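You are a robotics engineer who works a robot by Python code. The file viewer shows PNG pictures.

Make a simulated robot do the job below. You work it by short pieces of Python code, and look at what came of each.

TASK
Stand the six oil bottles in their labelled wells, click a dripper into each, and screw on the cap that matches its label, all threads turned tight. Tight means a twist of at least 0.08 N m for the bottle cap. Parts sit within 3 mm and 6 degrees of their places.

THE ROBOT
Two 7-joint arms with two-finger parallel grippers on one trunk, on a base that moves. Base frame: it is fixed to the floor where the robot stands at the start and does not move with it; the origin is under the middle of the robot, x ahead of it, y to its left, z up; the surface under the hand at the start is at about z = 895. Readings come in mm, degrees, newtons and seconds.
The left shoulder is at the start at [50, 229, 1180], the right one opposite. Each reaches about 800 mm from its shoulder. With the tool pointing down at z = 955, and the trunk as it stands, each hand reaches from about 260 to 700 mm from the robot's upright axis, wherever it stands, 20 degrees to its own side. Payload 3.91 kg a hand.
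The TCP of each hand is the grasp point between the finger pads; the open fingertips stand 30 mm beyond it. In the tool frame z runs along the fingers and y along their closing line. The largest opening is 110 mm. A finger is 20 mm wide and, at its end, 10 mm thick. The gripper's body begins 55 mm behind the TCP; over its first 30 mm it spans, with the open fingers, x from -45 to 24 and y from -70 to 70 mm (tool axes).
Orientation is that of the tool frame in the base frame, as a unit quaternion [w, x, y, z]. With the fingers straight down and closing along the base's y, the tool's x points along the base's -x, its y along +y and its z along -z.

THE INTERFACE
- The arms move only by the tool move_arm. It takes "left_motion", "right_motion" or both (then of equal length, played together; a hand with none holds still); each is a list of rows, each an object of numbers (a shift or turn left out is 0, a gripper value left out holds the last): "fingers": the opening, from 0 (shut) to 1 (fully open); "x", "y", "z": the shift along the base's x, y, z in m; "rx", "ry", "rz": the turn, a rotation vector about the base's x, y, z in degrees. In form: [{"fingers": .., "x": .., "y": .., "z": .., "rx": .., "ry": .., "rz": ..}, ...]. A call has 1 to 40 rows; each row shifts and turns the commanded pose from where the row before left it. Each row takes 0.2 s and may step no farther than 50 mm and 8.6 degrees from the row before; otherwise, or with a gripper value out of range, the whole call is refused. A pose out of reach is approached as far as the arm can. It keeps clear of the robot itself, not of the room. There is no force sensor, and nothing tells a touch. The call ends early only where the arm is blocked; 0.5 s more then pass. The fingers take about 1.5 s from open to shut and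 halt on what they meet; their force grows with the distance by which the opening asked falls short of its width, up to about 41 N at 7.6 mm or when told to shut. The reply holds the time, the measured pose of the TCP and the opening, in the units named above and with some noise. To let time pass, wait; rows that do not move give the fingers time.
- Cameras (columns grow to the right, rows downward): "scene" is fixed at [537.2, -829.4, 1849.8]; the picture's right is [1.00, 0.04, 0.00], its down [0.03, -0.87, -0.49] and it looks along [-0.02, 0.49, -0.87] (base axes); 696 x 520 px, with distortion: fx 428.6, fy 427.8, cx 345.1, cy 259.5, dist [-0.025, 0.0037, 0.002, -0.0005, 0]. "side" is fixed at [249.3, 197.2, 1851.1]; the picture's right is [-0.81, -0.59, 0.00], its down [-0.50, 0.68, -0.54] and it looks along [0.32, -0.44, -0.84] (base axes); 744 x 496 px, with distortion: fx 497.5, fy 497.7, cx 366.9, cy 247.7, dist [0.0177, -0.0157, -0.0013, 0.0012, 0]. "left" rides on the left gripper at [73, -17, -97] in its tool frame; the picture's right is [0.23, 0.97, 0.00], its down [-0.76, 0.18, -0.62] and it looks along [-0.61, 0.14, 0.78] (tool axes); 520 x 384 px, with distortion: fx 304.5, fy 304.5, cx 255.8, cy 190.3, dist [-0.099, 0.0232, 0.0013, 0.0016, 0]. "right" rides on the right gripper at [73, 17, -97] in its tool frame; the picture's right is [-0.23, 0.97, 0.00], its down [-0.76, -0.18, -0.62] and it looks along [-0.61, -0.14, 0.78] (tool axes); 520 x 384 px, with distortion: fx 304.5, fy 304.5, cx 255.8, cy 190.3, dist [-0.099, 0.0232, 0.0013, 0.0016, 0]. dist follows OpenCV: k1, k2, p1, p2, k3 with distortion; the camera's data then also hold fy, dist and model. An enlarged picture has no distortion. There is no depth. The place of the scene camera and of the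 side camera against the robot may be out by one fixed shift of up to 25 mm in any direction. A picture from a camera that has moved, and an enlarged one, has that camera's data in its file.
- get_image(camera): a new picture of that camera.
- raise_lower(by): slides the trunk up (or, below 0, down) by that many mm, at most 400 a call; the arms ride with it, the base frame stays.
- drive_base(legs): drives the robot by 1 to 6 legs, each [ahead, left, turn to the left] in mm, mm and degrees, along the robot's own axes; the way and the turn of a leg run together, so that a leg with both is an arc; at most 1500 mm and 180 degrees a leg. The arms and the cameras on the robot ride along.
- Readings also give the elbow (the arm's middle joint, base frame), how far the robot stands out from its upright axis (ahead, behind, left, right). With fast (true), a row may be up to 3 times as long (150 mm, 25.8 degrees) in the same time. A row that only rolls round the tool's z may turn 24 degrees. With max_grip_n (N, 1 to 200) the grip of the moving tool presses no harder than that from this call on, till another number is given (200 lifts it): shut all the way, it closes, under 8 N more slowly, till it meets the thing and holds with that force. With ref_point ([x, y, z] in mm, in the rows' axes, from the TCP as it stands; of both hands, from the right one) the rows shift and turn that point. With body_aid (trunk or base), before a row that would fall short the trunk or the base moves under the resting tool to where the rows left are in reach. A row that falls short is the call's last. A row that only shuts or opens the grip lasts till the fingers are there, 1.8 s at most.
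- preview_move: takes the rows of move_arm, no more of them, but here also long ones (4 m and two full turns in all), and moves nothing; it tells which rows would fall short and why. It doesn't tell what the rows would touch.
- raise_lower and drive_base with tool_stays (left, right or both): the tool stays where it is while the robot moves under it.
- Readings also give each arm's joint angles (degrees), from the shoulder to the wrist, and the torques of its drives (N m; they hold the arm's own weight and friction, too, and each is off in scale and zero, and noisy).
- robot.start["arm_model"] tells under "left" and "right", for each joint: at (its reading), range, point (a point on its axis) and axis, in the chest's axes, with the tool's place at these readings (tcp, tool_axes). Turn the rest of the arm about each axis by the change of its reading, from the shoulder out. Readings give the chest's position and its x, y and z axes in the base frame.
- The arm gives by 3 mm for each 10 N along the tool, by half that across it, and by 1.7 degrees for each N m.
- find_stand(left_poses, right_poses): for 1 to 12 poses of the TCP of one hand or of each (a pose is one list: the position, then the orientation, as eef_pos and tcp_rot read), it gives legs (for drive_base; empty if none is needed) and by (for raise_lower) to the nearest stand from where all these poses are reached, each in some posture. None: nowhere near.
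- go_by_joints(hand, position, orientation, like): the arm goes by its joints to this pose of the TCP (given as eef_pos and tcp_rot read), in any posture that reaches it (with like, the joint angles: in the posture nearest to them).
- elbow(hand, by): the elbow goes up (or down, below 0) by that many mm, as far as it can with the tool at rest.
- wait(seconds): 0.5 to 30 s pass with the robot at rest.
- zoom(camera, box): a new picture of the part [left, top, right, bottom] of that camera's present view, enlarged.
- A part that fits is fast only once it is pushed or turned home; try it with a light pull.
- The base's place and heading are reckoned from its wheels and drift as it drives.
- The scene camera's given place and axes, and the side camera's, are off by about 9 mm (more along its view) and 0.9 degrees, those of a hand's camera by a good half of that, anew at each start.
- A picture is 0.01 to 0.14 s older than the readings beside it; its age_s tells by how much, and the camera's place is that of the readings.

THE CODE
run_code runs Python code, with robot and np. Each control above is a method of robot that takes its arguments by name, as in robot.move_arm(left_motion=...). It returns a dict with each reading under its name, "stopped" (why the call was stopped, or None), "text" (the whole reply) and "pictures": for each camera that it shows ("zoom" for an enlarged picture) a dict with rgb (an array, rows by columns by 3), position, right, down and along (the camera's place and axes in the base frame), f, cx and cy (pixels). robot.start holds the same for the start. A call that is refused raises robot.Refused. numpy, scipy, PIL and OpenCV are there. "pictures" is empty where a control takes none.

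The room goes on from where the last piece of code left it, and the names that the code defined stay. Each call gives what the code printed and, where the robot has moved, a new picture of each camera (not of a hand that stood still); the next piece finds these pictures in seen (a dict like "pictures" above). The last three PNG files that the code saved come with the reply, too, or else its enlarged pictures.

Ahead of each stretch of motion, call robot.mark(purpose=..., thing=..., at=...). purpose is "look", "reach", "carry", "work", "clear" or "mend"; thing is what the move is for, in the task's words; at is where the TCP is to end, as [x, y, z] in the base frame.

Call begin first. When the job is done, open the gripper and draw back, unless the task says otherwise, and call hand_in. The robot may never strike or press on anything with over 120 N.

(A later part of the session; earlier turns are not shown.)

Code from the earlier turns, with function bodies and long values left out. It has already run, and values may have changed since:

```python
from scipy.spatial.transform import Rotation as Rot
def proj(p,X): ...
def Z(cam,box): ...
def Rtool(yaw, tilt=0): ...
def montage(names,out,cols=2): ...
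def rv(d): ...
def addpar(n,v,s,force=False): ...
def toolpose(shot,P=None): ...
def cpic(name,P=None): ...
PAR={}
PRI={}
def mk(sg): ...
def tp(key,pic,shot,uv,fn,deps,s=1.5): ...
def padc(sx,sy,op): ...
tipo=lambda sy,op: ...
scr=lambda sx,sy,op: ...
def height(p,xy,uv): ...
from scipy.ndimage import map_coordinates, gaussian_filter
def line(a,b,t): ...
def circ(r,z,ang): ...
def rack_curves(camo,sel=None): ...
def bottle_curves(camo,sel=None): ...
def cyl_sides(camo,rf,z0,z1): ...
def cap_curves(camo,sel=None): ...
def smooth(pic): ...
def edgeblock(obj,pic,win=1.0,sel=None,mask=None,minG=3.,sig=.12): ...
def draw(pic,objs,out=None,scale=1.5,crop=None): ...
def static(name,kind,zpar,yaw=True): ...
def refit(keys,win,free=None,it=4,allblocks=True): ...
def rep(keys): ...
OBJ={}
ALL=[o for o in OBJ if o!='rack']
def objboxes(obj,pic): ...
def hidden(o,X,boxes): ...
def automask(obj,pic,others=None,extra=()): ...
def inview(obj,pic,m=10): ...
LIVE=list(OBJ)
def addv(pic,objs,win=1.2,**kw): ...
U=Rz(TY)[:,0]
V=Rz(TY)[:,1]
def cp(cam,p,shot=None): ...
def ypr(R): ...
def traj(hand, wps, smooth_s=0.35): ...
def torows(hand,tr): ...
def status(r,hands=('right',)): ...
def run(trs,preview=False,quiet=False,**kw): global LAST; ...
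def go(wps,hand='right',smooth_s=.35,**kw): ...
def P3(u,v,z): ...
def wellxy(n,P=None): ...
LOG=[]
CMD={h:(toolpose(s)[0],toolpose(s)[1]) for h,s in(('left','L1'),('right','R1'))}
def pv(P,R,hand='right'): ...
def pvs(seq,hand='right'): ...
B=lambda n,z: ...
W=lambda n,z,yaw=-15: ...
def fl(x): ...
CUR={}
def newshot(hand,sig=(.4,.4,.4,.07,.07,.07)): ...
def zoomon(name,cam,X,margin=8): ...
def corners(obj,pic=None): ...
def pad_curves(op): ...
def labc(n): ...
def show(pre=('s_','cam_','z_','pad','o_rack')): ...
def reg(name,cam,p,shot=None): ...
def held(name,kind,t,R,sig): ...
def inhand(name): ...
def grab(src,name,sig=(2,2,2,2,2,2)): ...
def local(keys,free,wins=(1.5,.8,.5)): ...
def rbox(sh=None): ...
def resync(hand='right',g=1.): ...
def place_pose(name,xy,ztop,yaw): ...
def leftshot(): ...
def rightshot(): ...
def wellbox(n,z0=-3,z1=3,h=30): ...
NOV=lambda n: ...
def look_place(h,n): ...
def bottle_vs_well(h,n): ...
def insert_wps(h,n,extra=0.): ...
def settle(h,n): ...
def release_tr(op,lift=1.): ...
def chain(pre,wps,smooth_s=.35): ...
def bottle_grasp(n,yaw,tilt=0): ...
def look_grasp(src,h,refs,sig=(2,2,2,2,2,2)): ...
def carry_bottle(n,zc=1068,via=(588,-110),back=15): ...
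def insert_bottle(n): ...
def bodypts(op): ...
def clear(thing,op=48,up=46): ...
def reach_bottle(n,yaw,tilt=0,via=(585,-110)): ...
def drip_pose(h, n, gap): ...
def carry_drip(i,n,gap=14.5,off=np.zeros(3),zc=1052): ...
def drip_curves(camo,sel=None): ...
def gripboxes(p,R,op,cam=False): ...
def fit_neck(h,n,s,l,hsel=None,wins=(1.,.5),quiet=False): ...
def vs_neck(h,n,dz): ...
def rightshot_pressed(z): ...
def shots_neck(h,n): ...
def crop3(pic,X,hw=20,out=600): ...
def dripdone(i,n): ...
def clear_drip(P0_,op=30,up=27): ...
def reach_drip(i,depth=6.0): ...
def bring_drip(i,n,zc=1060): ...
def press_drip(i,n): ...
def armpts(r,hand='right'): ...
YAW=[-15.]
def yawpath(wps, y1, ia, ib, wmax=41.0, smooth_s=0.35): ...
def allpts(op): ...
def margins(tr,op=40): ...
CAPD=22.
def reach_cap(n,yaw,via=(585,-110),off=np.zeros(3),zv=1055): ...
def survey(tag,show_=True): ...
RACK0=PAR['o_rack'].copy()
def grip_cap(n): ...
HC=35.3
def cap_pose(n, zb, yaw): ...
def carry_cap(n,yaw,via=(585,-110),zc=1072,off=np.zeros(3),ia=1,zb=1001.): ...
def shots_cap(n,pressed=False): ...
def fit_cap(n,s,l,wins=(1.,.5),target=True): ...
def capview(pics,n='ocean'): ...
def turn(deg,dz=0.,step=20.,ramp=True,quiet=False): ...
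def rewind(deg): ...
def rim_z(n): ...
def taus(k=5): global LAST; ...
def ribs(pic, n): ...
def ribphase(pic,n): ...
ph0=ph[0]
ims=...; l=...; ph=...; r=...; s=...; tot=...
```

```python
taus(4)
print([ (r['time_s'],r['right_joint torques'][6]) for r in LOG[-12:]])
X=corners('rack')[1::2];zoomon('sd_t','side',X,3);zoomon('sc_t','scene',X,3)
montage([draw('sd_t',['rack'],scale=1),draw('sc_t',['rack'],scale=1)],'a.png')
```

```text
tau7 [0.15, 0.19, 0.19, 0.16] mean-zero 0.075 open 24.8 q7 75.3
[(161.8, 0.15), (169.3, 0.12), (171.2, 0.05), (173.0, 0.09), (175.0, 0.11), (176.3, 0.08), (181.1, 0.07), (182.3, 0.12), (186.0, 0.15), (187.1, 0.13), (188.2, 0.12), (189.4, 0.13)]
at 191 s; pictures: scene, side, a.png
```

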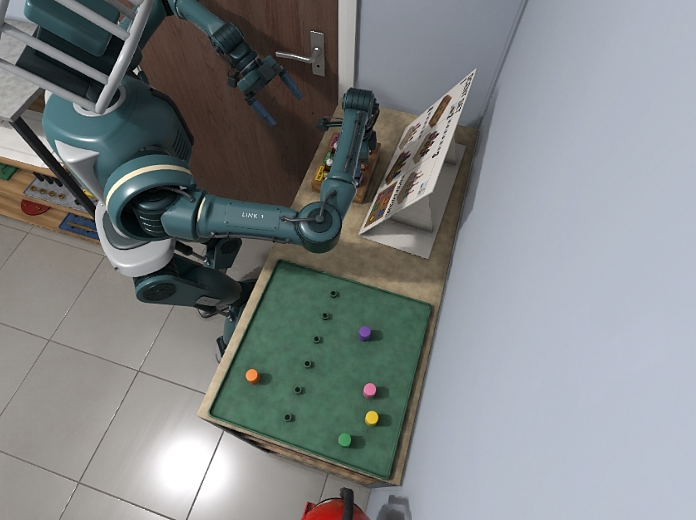

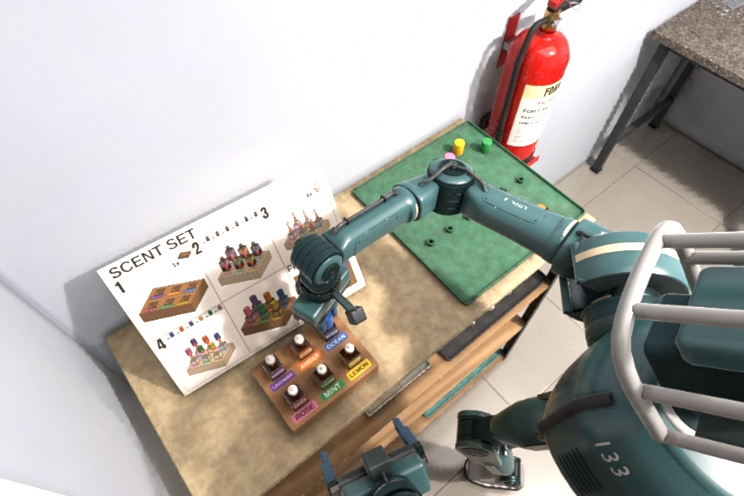

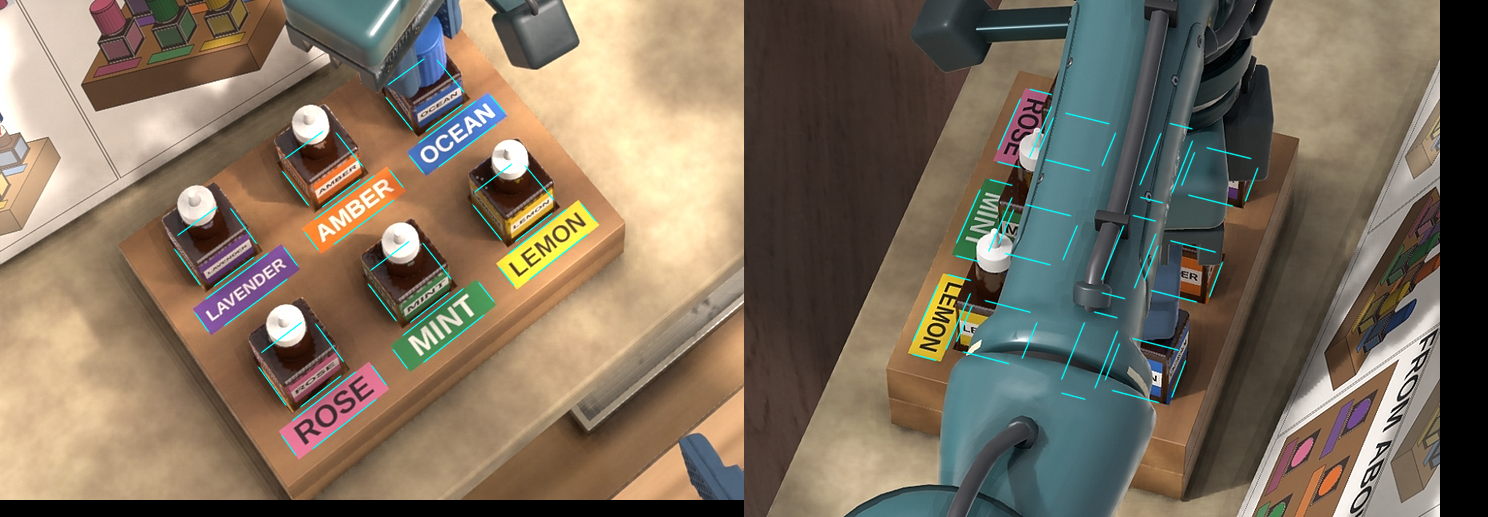

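```python
p,R=CMD['right'];y0=YAW[0]
tr=[(p,R,0)]+[(p,Rtool(y0-a),0) for a in(7,15,22)]
r=run({'right':tr},max_grip_n=22);YAW[0]=y0-22;tot+=22
taus(4)
ph1=ph[0]
s,l=shots_cap('ocean',True);e=fit_cap('ocean',s,l);ph=ribphase(s+'a','ocean');print(ph[:2])
zoomon('sd_t','side',X,3)
montage([draw('sd_t',['rack'],scale=1)]+capview([l+'a']),'a.png')
```

```text
right t 193.0 pos [ 558.1  -81.5 1018.9] err [-1.25  0.11  0.82] rot err [0.02 0.11 0.2 ] open 23.8 q [81.8, 36.3, -72.4, 88.5, 82.9, -102.4, 97.3] tau [12.43, 3.08, 4.96, -0.6, -0.42, -0.46, 0.37] elbow uvz [ 568. -229. 1143.] chest z 1177.6
tau7 [0.35, 0.34, 0.32, 0.37] mean-zero 0.247 open 23.8 q7 97.3
('wb_ocean', 'R49a') 43 med mm 0.1; ('wb_ocean', 'L47a') 65 med mm 0.06; ('wb_ocean', 'L47b') 82 med mm 0.14; ('hc_ocean', 'R49a') 27 med mm 0.11; ('hc_ocean', 'L47a') 20 med mm 0.06; 
hc_ocean vs neck (u,v,z) [  0.37  -0.14 -12.6 ] lean [-0.46 -0.36] inhand [-1.51  0.05  7.32 -0.06 -0.1  -0.  ] arm off [-0.47  0.21  0.31] bottle in well [ 0.75 -0.22]
rim z 975.78 bottle yaw -3.0
(np.float64(-4.2), np.float64(0.33))
at 195 s; pictures: scene, right, side, a.png
```

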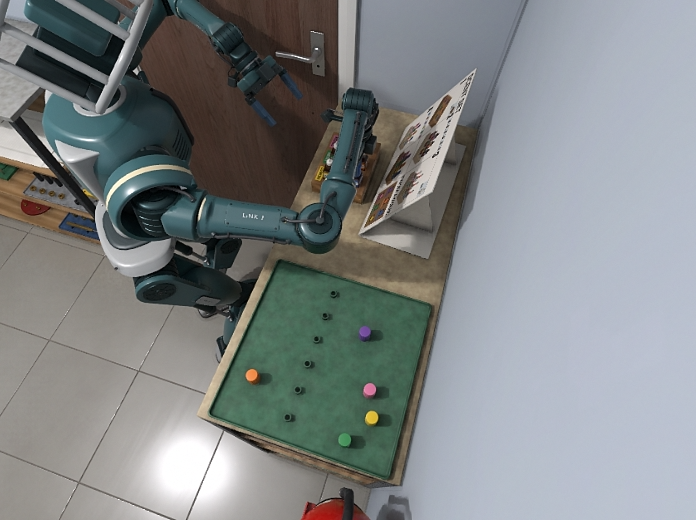

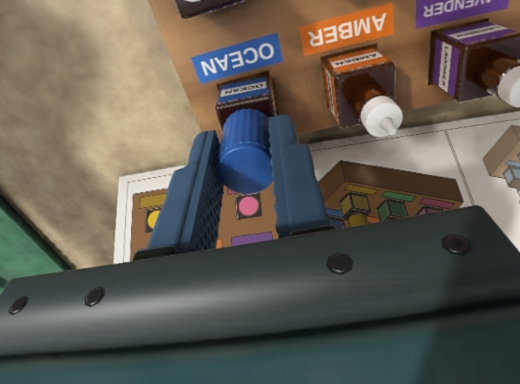

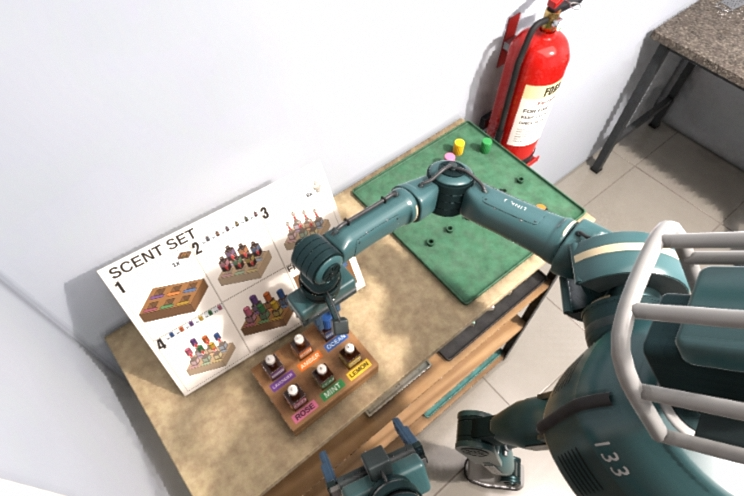

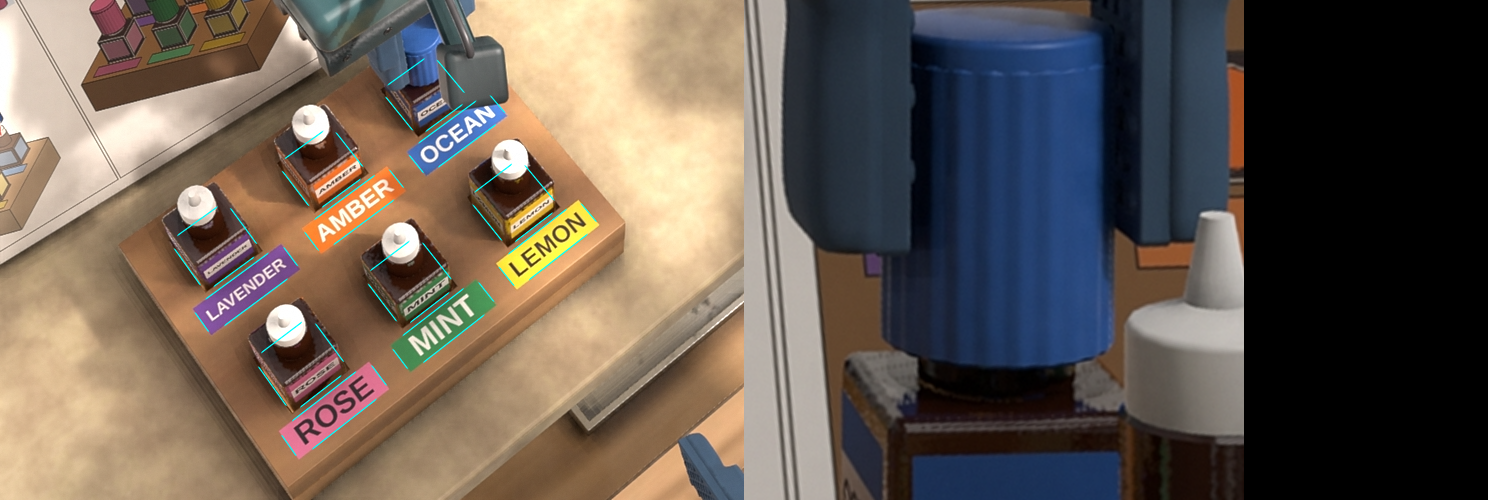

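```python
addpar('z_wc',975.75+HC,.5)
def capdone(n):
    OBJ['wc_'+n]=dict(kind='cap',deps=lambda pic:['o_wb_'+n,'z_wc'],pose=lambda P,pic:(np.r_[P['o_wb_'+n][:2],P['z_wc'][0]],np.eye(3)))
    LIVE.remove('hc_'+n);LIVE.remove('wd_'+n);LIVE.append('wc_'+n)
def clear_cap(n,up=36):
    p,R=CMD['right'];robot.mark(purpose='clear',thing=n+' bottle cap',at=[float(x) for x in p+[0,0,up]])
    run({'right':chain([(p,R,38)],[dict(p=p+[0,0,up],v=130)],.2)},quiet=True);capdone(n)
clear_cap('ocean')
reach_cap('amber',95,via=(565,-110),zv=1056)
ks=survey('w3');print('rack since the start',PAR['o_rack']-RACK0)
```

```text
margins wall 246 hose 222 ext 178 sheet 75 left hand 154
18 rows: right hand would fall short: row 17 (row 17: joint 2 at its end (1 is at the shoulder); short by 14.0 mm and 0.0 degrees; another posture of the arm reaches the last pose; with body_aid the robot looks for a place from which the rows are in reach)
Traceback (most recent call last):
  File "code80", line 10, in <module>
    reach_cap('amber',95,via=(565,-110),zv=1056)
    ~~~~~~~~~^^^^^^^^^^^^^^^^^^^^^^^^^^^^^^^^^^^
  File "code66", line 36, in reach_cap
    r=run({'right':tr},preview=True);assert 'every row' in r['text'] and m>10
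                                            ^^^^^^^^^^^^^^^^^^^^^^^^^^^^^^^^^
AssertionError
at 197 s; pictures: scene, right, side
```

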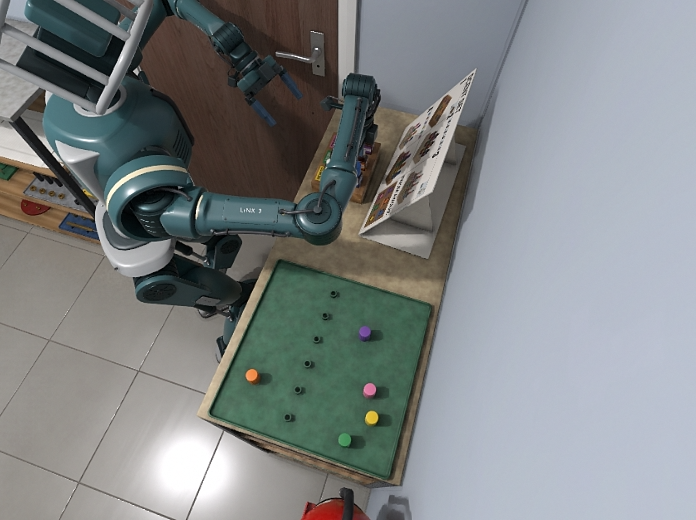

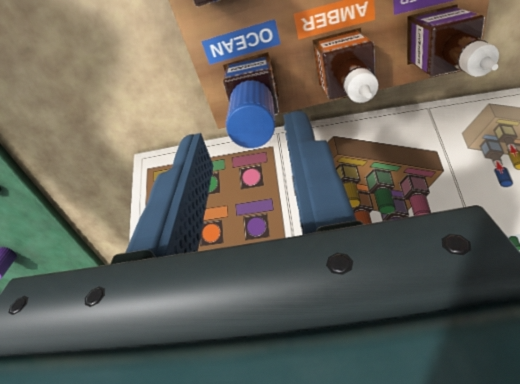

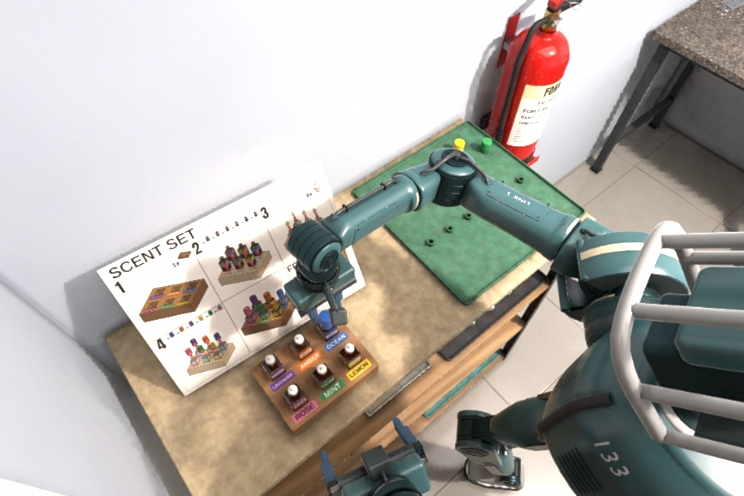

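```python
o=PAR['o_c_amber'];Pg=np.r_[o,PAR['z_c'][0]-CAPD+30]
def test(yaw,wps):
    tr=yawpath(wps,yaw,0,len(wps)-2);r=robot.preview_move(right_motion=torows('right',tr));print(yaw,len(tr),r['text'][:150])
for yaw in(-15,40,95,130):
    d=Pg-P3(565,-110,Pg[2]);d/=np.linalg.norm(d)
    test(yaw,[dict(p=P3(565,-110,1056)),dict(p=Pg+[0,0,55]-16*d),dict(p=Pg+[0,0,26],v=90),dict(p=Pg,v=90)])
for yaw in(-15,95):
    test(yaw,[dict(p=P3(580,-110,1056)),dict(p=P3(580,-400,990)),dict(p=Pg+[0,0,32]+25*U-5*V),dict(p=Pg+[0,0,26],v=90),dict(p=Pg,v=90)])
q=np.r_[0,1,0,0]
Rq=Rot.from_matrix(Rtool(95)).as_quat();quat=[float(Rq[3]),*map(float,Rq[:3])]
print(robot.find_stand(right_poses=[[*map(float,Pg),*quat],[*map(float,Pg+[0,0,55]),*quat]])['text'])
print(LAST['trunk travel left (down, up)'])
```

```text
-15 18 every row is in reach
40 18 every row is in reach
95 19 right hand would fall short: row 16 (row 16: joint 2 at its end (1 is at the shoulder); short by 7.0 mm and 0.0 degrees; another posture of the arm re
130 23 every row is in reach
-15 18 every row is in reach
95 19 every row is in reach
legs: []
by: 0.0
[-395.0, 108.0]
at 197 s; pictures: scene, side
```

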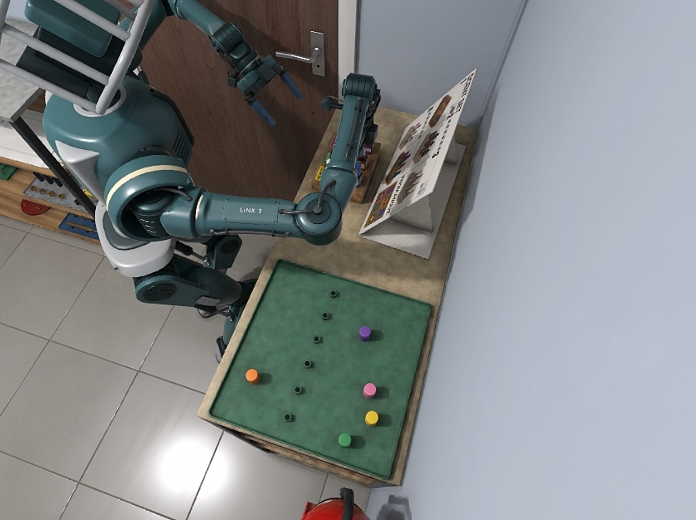

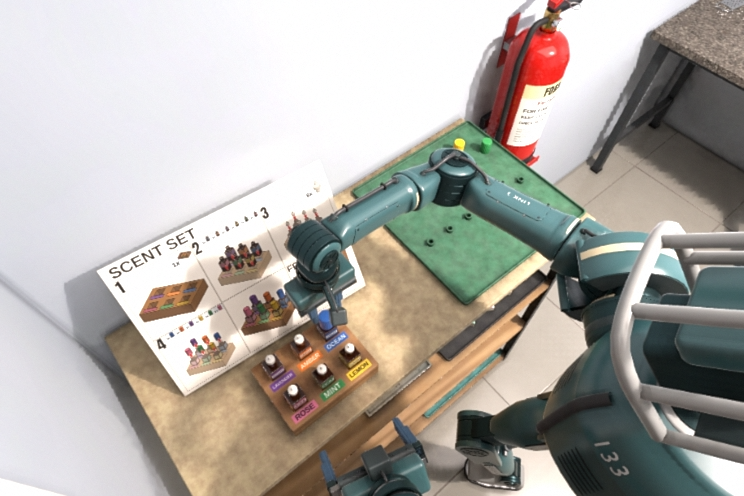

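```python
def reach_cap(n,yaw,via=(585,-110),off=np.zeros(3),zv=1056,mid=None):
    o=PAR['o_c_'+n];Pg=np.r_[o,PAR['z_c'][0]-CAPD+30]-off;p0=CMD['right'][0];d=Pg-P3(*via,Pg[2]);d/=np.linalg.norm(d)
    wps=[dict(p=P3(*via,max(zv,p0[2])),f=40)]+(mid(Pg) if mid else [dict(p=Pg+[0,0,55]-16*d)])+[dict(p=Pg+[0,0,26],v=90)]
    tr=yawpath(wps,yaw,0,len(wps)-1);m=margins(tr+[(Pg,Rtool(yaw),0)])
    r=run({'right':tr+[(Pg+[0,0,13],Rtool(yaw),None),(Pg,Rtool(yaw),None)]},preview=True);assert 'every row' in r['text'] and m>10
    robot.mark(purpose='reach',thing=n+' bottle cap',at=[float(x) for x in Pg])
    run({'right':tr});YAW[0]=yaw
    s=rightshot();zoomon(s+'a','right',corners('c_'+n),14);reg(s+'b','right',Z('right',[0,0,520,270]),s)
    ks=addv(s+'a',['c_'+n],1.8)+addv(s+'b',[o for o in ALL if o in LIVE and o!='c_'+n and inview(o,s+'b')],1.5)
    PRI['o_c_'+n]=(PAR['o_c_'+n].copy(),np.array([.25,.25]))
    local(ks,['s_'+s,'o_c_'+n],(1.8,1.,.5));rep(ks);print('arm off',toolpose(s)[0]-CMD['right'][0],Rot.from_matrix(toolpose(s)[1]@CMD['right'][1].T).as_rotvec(degrees=True))
    montage([draw(s+'a',['c_'+n],scale=1.5),draw(s+'b',[o for o in LIVE if o in ALL],scale=1.5)],'a.png')
mid=lambda Pg:[dict(p=P3(575,-400,995)),dict(p=Pg+[0,0,36]+22*U+6*V)]
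for inward in(0,4,8):
    P_=Pg+inward*(-.75*U+.65*V)
    tr=yawpath([dict(p=P3(580,-110,1056))]+mid(P_)+[dict(p=P_+[0,0,26],v=90),dict(p=P_,v=70),dict(p=P_+[0,0,16],v=90),dict(p=P3(575,-400,1000))],100,0,3)
    print(inward,robot.preview_move(right_motion=torows('right',tr))['text'][:120])
reach_cap('amber',100,via=(580,-110),mid=mid)
ks=survey('w3');print('rack since the start',PAR['o_rack']-RACK0)
```

```text
0 every row is in reach
4 every row is in reach
8 every row is in reach
margins wall 220 hose 201 ext 166 sheet 67 left hand 155
20 rows: every row is in reach
right t 200.7 pos [ 355.8 -612.5  968.2] err [ 1.06 -2.11 -0.59] rot err [ 0.35 -0.29 -0.34] open 39.9 q [58.7, 146.8, -90.8, 126.1, 102.0, -60.0, -93.8] tau [-4.33, 5.7, 3.92, -1.78, -0.19, 0.09, 0.1] elbow uvz [ 247. -576. 1304.] chest z 1174.4
('c_amber', 'R50a') 48 med mm 0.05; 
arm off [ 0.79 -1.49 -0.76] [ 0.25 -0.27 -0.26]
rack moved [ 0.04 -0.04 -0.01] left [ 354.03   72.46 1068.41]
ocean [-0.07  0.17] -3.1 | amber [-0.16 -0.4 ] -0.0 | lavender [-0.14  0.12] 0.2 | lemon [ 0.07 -0.01] -0.3 | mint [-0.45  0.32] -0.1 | rose [ 0.89 -0.59] -0.4 | 
rack since the start [ 0.04 -0.04 -0.01]
at 201 s; pictures: scene, right, side, a.png
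```

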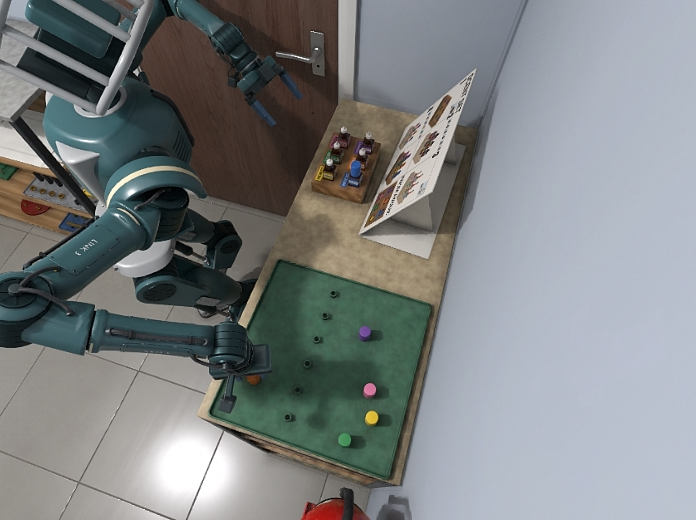

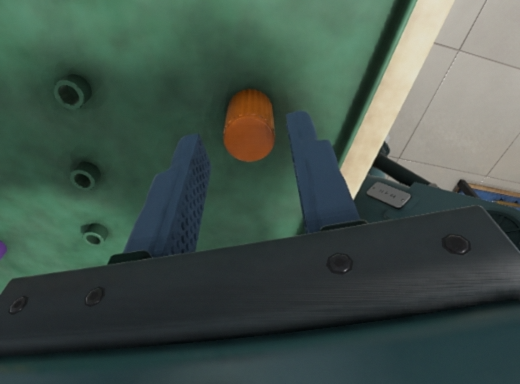

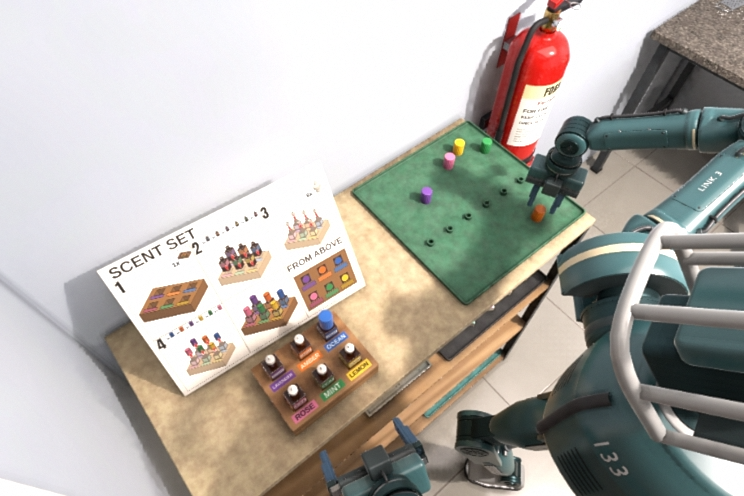

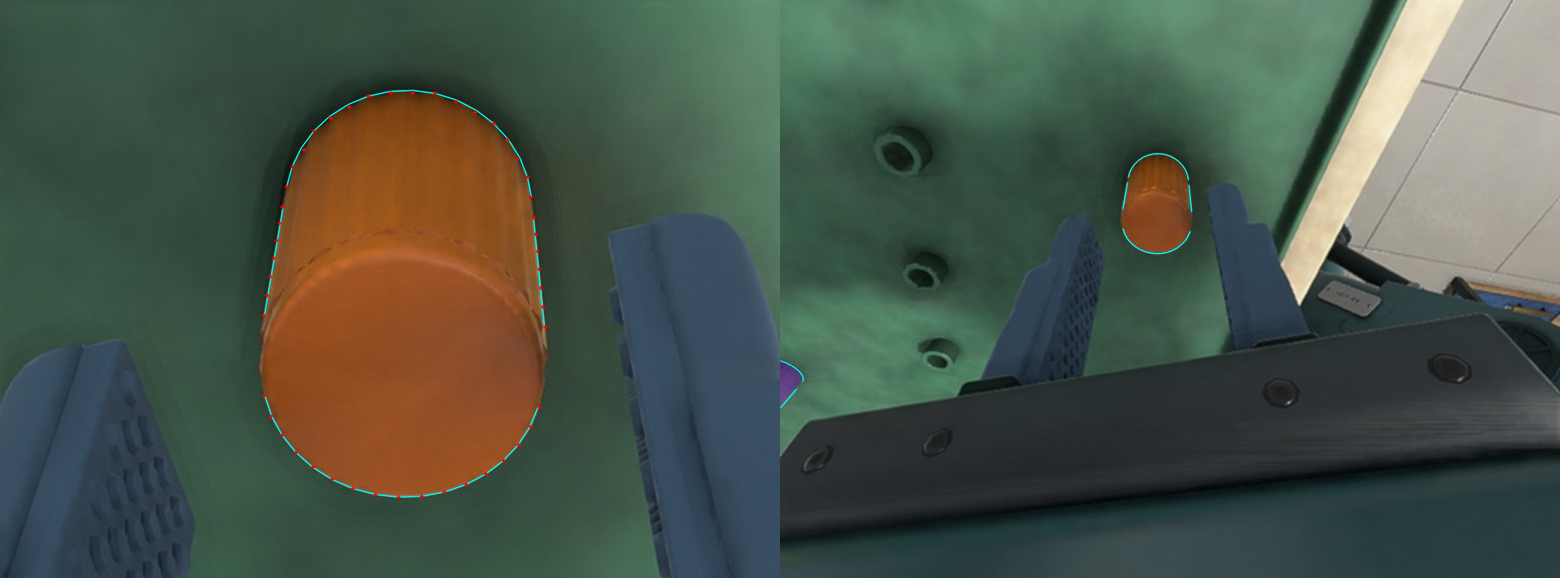

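```python
GRIP=20
P_before=CMD['right'][0].copy()
grip_cap('amber')
```

```text
resync [ 0.79 -1.49 -0.76] [ 0.25 -0.27 -0.26]
right t 202.9 pos [ 354.3 -609.3  943.9] err [-0.39  1.01  1.11] rot err [-0.26  0.22  0.14] open 24.0 q [58.6, 144.1, -95.0, 126.3, 97.6, -56.5, -91.2] tau [-4.7, 5.77, 4.02, -1.48, -0.17, 0.07, 0.09] elbow uvz [ 262. -580. 1298.] chest z 1174.4
('hc_amber', 'R51a') 29 med mm 0.04; 
in hand [ 0.75 -0.04  8.81] [ 0.08 -0.09  0.  ] arm off [-0.1   0.07  0.66]
at 203 s; pictures: scene, right, side, a.png
```

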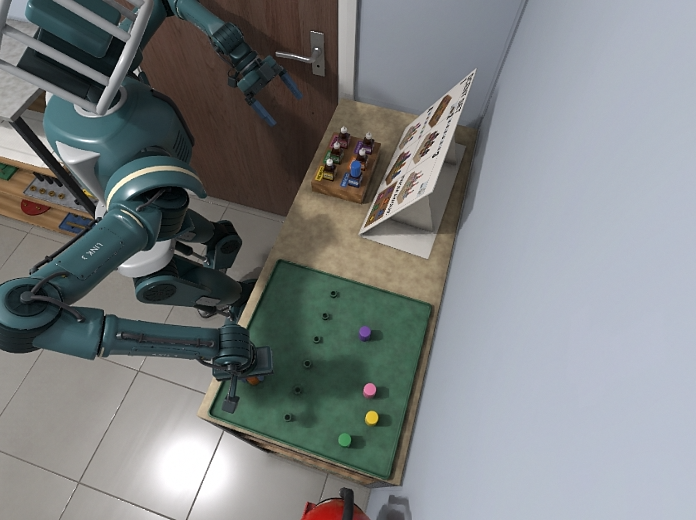

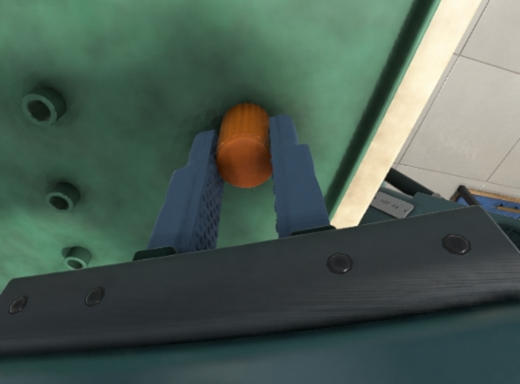

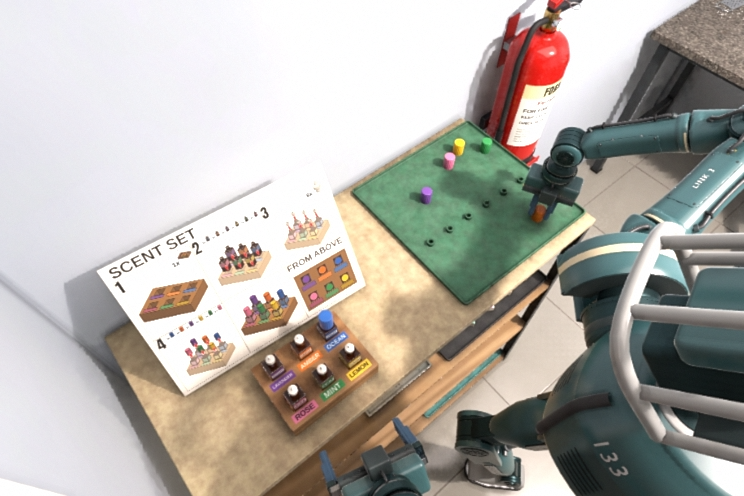

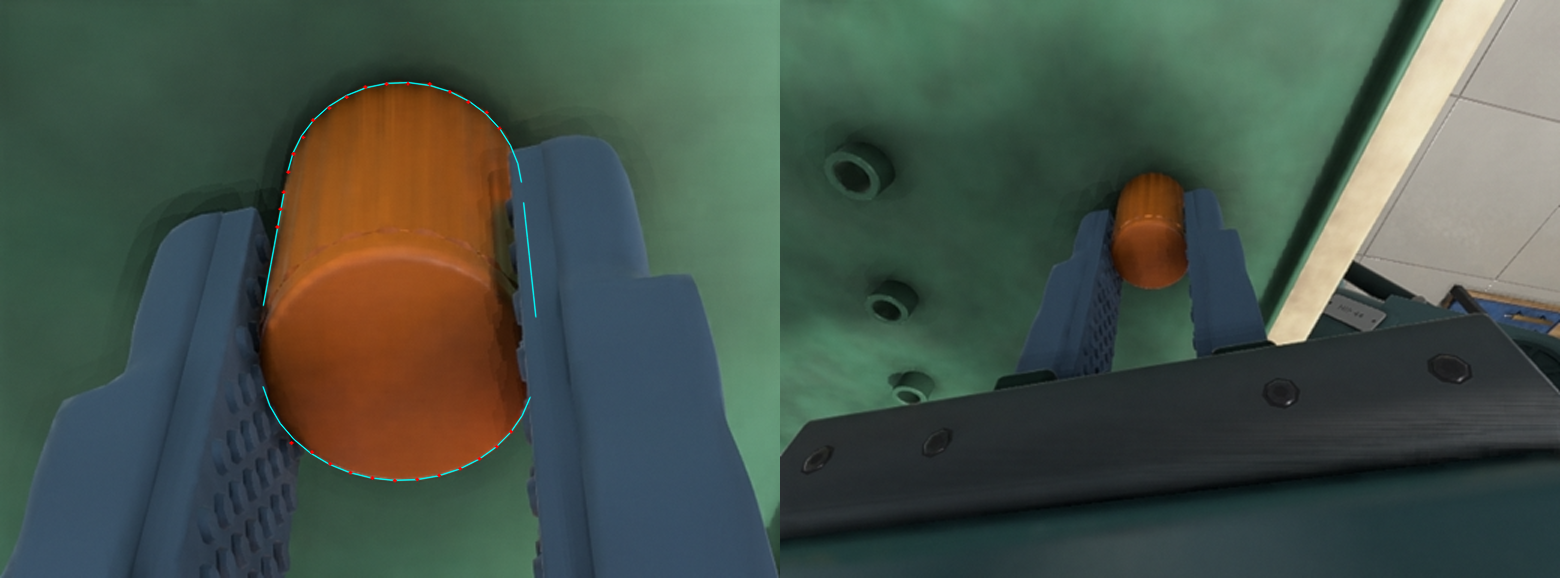

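```python
def carry_cap(n,yaw,via=(585,-110),zc=1072,off=np.zeros(3),ia=1,zb=1001.,out=None):
    h='hc_'+n;PRI['h_'+h]=(PAR['h_'+h].copy(),np.array([.5,.25,.5,.5,.5,.01]))
    Pp,Rp=cap_pose(n,zb,yaw);Pp=Pp-off;p0=CMD['right'][0];d=P3(*via,p0[2])-p0;d/=np.linalg.norm(d)
    wps=(out(p0) if out else [dict(p=p0+[0,0,36],v=130),dict(p=p0+[0,0,60]+45*d)])+[dict(p=P3(*via,zc-6)),dict(p=np.r_[(Pp-3*V)[:2],zc]),dict(p=np.r_[Pp[:2],Pp[2]+12],v=80),dict(p=Pp,v=50)]
    tr=yawpath(wps,yaw,ia,5);m=margins(tr,26)
    r=run({'right':tr},preview=True);assert 'every row' in r['text'] and m>10
    robot.mark(purpose='carry',thing=n+' bottle cap',at=[float(x) for x in Pp-[0,0,22]])
    run({'right':tr});YAW[0]=yaw
    s,l=shots_cap(n);e=fit_cap(n,s,l,wins=(1.5,1.,.5))
    montage([draw(s+'a',[h,'wb_'+n],scale=1.5),draw(l+'a',[h,'wd_'+n],scale=1.5)],'a.png');return e
e=carry_cap('amber',239,off=np.array([-1.,1.,.8]),out=lambda p0:[dict(p=p0+[0,0,18],v=110),dict(p=P3(575,-400,1000))])
```

```text
margins wall 181 hose 198 ext 173 sheet 55 left hand 152
21 rows: every row is in reach
right t 207.5 pos [ 576.3  -22.4 1045.6] err [0.07 0.86 1.29] rot err [-0.14 -0.21 -0.08] open 24.0 q [91.2, 24.9, -79.9, 72.0, 87.5, -100.4, -162.1] tau [14.09, 0.0, 4.8, -0.74, -0.23, 0.2, 0.05] elbow uvz [ 554. -172. 1182.] chest z 1173.1
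('wb_amber', 'R52a') 49 med mm 0.06; ('wb_amber', 'L49a') 6 med mm 0.04; ('wb_amber', 'L49b') 15 med mm 0.07; ('hc_amber', 'R52a') 31 med mm 0.11; ('hc_amber', 'L49a') 26 med mm 0.15; 
hc_amber vs neck (u,v,z) [ 0.48  0.09 12.84] lean [0.   0.23] inhand [ 0.88 -0.02  8.85 -0.12  0.03 -0.  ] arm off [-1.04  0.9   1.06] bottle in well [-0.58 -0.6 ]
rim z 1001.22 bottle yaw -0.7
at 208 s; pictures: scene, right, side, a.png
```

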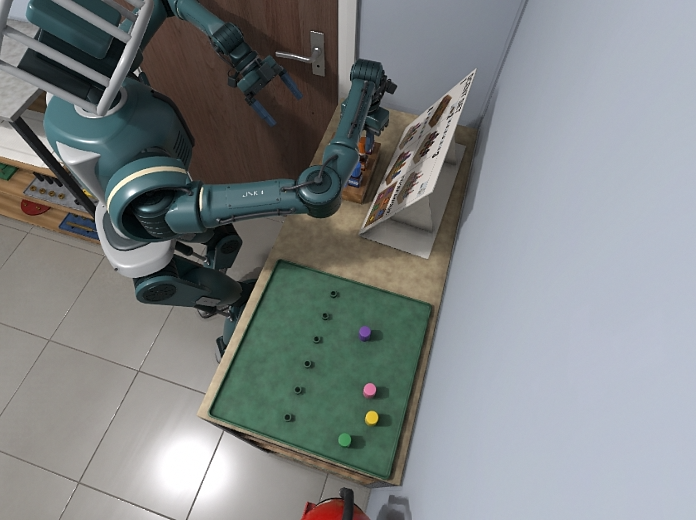

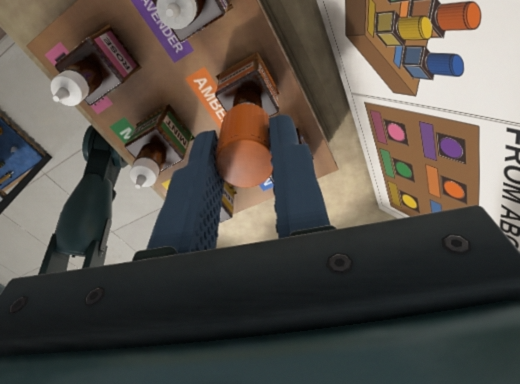

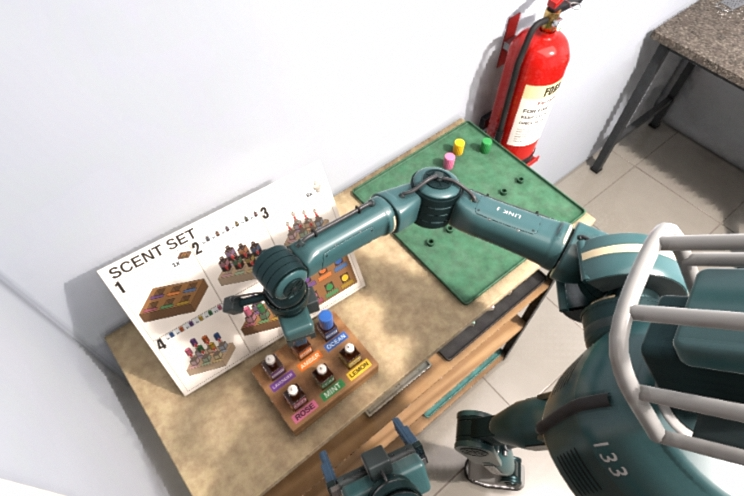

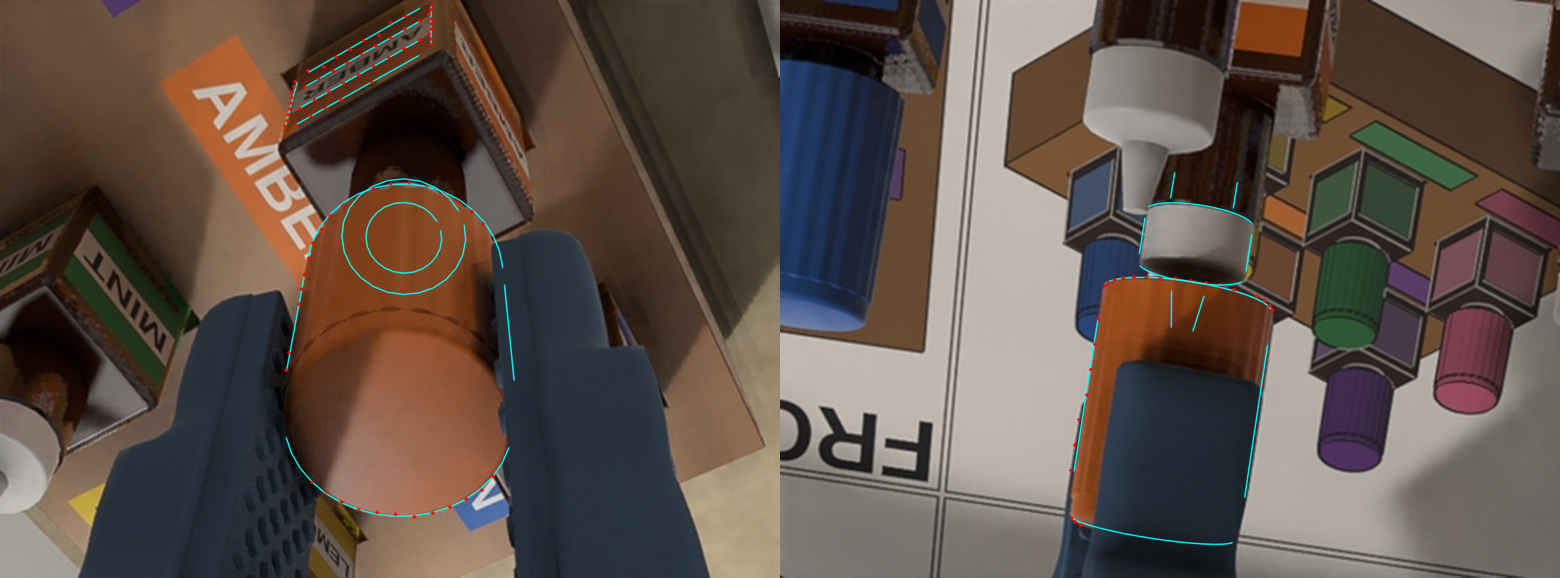

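```python
PITCH=2.78
def screw_rows(n,deg,z0,z1,xy0,xy1,step=21.):
    t,_=inhand('hc_'+n);k=int(np.ceil(deg/step));w=np.r_[.6,np.ones(k-1),.5];a=np.cumsum(w)/w.sum();y0=YAW[0];tr=[]
    for x in a:
        R=Rtool(y0-deg*x);tr.append((np.r_[xy0+(xy1-xy0)*x,z0+(z1-z0)*x]-R@(t+[0,0,HC]),R,None))
    return tr
def set_and_turn(n):
    resync(g=1.);Pa,Rp=cap_pose(n,998.5,YAW[0]);Pb,_=cap_pose(n,978.8,YAW[0])
    deg=float(np.floor(167.3-LAST['right_joint angles'][6]));xy=PAR['o_wb_'+n][:2].copy()
    robot.mark(purpose='work',thing=n+' bottle cap, screwed on',at=[float(x) for x in Pb-[0,0,3]])
    tr=traj('right',[dict(p=Pa,R=Rp,t=.25),dict(p=Pb+[0,0,6],v=32),dict(p=Pb,v=18)],.2)+[(Pb,Rp,None)]
    tr+=screw_rows(n,deg,978.8,978.8-PITCH*deg/360+.3,xy,(xy+wellxy(n))/2)
    r=run({'right':tr},preview=True);assert 'every row' in r['text']
    run({'right':tr});YAW[0]-=deg
    s,l=shots_cap(n,True);e=fit_cap(n,s,l,wins=(1.3,.8,.5));ph=ribphase(s+'a',n);print('turned',deg,'ribs',ph[:2])
    montage([draw(s+'a',['hc_'+n],scale=1.3)]+capview([l+'a'],n),'a.png');return e[2]+PAR['z_wb'][0]
print('ribs',ribphase(CUR['right']+'a','amber')[:2])
zr=set_and_turn('amber')
```

```text
ribs (np.float64(4.6), np.float64(0.31))
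resync [-1.04  0.9   1.06] [-0.05 -0.12  0.04]
25 rows: every row is in reach
right t 212.9 pos [ 575.3  -22.9 1021.9] err [-0.2  -0.54  1.19] rot err [0.32 0.   0.16] open 24.0 q [84.4, 24.5, -72.4, 72.7, 80.4, -102.7, 166.4] tau [14.18, 0.5, 4.87, 0.22, -0.11, -0.14, 0.06] elbow uvz [ 549. -165. 1147.] chest z 1170.2
('wb_amber', 'R53a') 28 med mm 0.03; ('wb_amber', 'L50a') 12 med mm 0.05; ('wb_amber', 'L50b') 15 med mm 0.03; ('hc_amber', 'R53a') 28 med mm 0.09; ('hc_amber', 'L50a') 18 med mm 0.12; 
hc_amber vs neck (u,v,z) [ -0.01  -0.09 -10.63] lean [0.29 0.31] inhand [ 0.92 -0.03  8.75  0.17 -0.15 -0.  ] arm off [ 0.39 -0.38  1.08] bottle in well [-0.01 -0.6 ]
rim z 977.75 bottle yaw -1.8
turned 329.0 ribs (np.float64(4.7), np.float64(0.28))
at 213 s; pictures: scene, right, side, a.png
```

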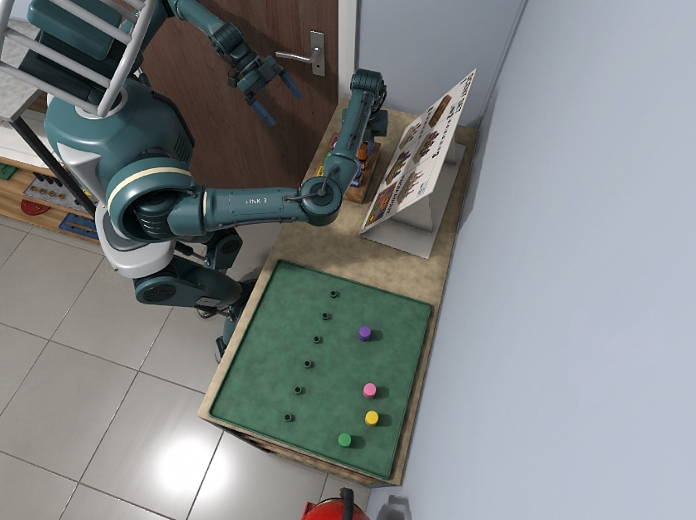

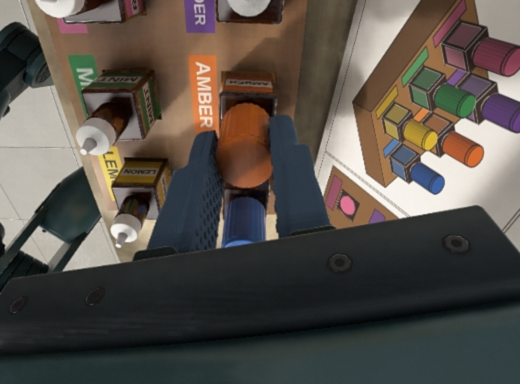

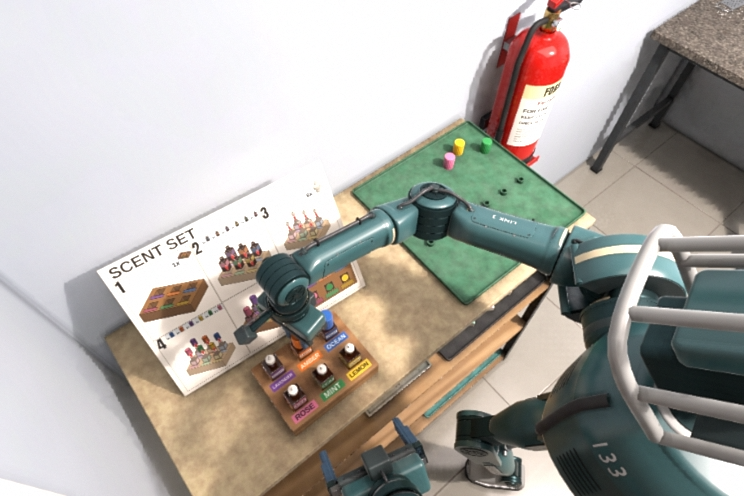

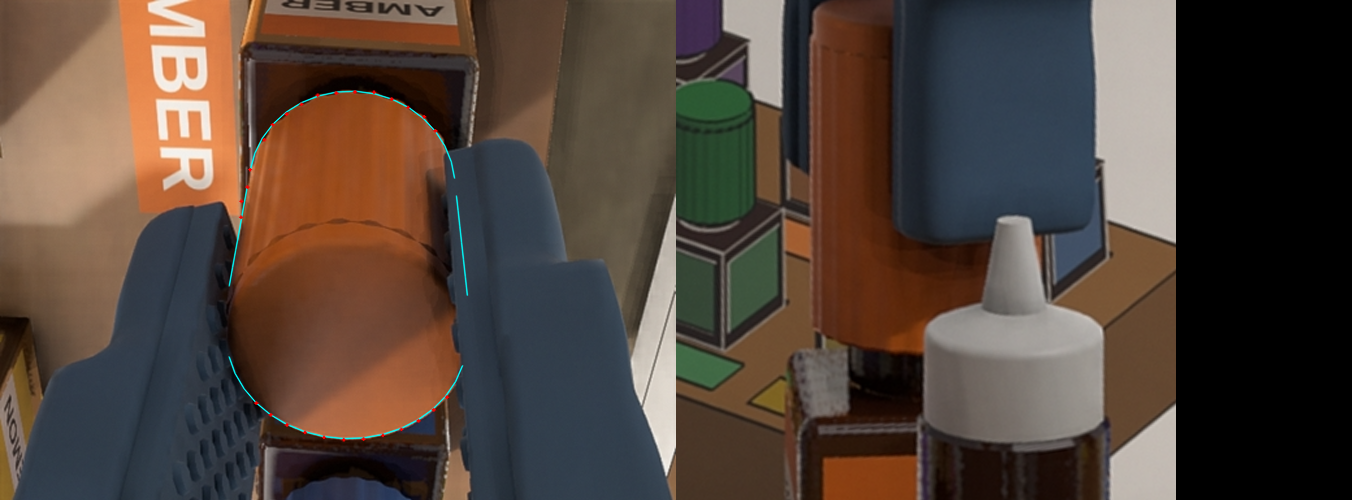

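```python
def finish_cap(n,back=290,deg=260):
    h='hc_'+n;p,R=CMD['right'];off=toolpose(CUR['right'])[0]-p;off[2]=0;off*=.6
    xy=(PAR['o_wb_'+n][:2]+wellxy(n))/2-off[:2];y0=YAW[0];k=int(np.ceil(back/23.5));tr=[(p,R,33)]
    for i in range(1,k+1): tr.append((np.r_[p[:2]+(xy-p[:2])*i/k,p[2]],Rtool(y0+back*i/k),33))
    p1=tr[-1][0];tr.append((p1,tr[-1][1],0));y1=y0+back
    k=int(np.ceil((deg-45)/21.));a=np.r_[np.cumsum(np.r_[.6,np.ones(k)])/(k+.6)*(deg-45),deg-30,deg-18,deg-8,deg]
    xy2=wellxy(n)-off[:2]
    for x in a: tr.append((np.r_[xy+(xy2-xy)*min(x/200,1),p1[2]-PITCH*min(x,235)/360-.3*min(x/100,1)],Rtool(y1-x),0))
    r=run({'right':tr},preview=True);assert 'every row' in r['text']
    r=run({'right':tr},max_grip_n=GRIP);YAW[0]=y1-deg
    hz=PAR['h_'+h][2]-1.;PAR['h_'+h][:]=[0,0,hz,0,0,0];PRI['h_'+h]=(PAR['h_'+h].copy(),np.array([1.,.25,.8,.5,.5,.01]))
    return check_cap(n)
def check_cap(n):
    t7=LAST['right_joint torques'][6]-.098
    s,l=shots_cap(n,True);e=fit_cap(n,s,l,wins=(2.,1.3,.8,.5));print('twist',round(t7,2),'ribs',ribphase(s+'a',n)[:2])
    montage([draw(s+'a',['hc_'+n],scale=1.3)]+capview([l+'a'],n),'a.png');return t7
t7=finish_cap('amber')
```

```text
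31 rows: every row is in reach
right t 220.7 pos [ 575.1  -21.3 1019.3] err [-0.5  -0.27  0.7 ] rot err [0.11 0.2  0.82] open 24.6 q [84.0, 24.1, -72.6, 72.2, 80.2, -102.5, 135.5] tau [13.86, 0.57, 4.91, -0.42, -0.17, -0.13, 0.43] elbow uvz [ 549. -170. 1147.] chest z 1172.2
('wb_amber', 'R54a') 47 med mm 0.02; ('wb_amber', 'L51a') 15 med mm 0.02; ('wb_amber', 'L51b') 17 med mm 0.05; ('hc_amber', 'R54a') 33 med mm 0.05; ('hc_amber', 'L51a') 20 med mm 0.12; 
hc_amber vs neck (u,v,z) [ -0.11  -0.01 -12.35] lean [-0.08  0.38] inhand [ 0.29  0.05  8.56 -0.08 -0.13 -0.  ] arm off [ 0.58 -0.35  1.29] bottle in well [ 0.33 -0.01]
rim z 976.03 bottle yaw -3.9
twist 0.33 ribs (np.float64(1.1), np.float64(0.14))
at 221 s; pictures: scene, right, side, a.png
```

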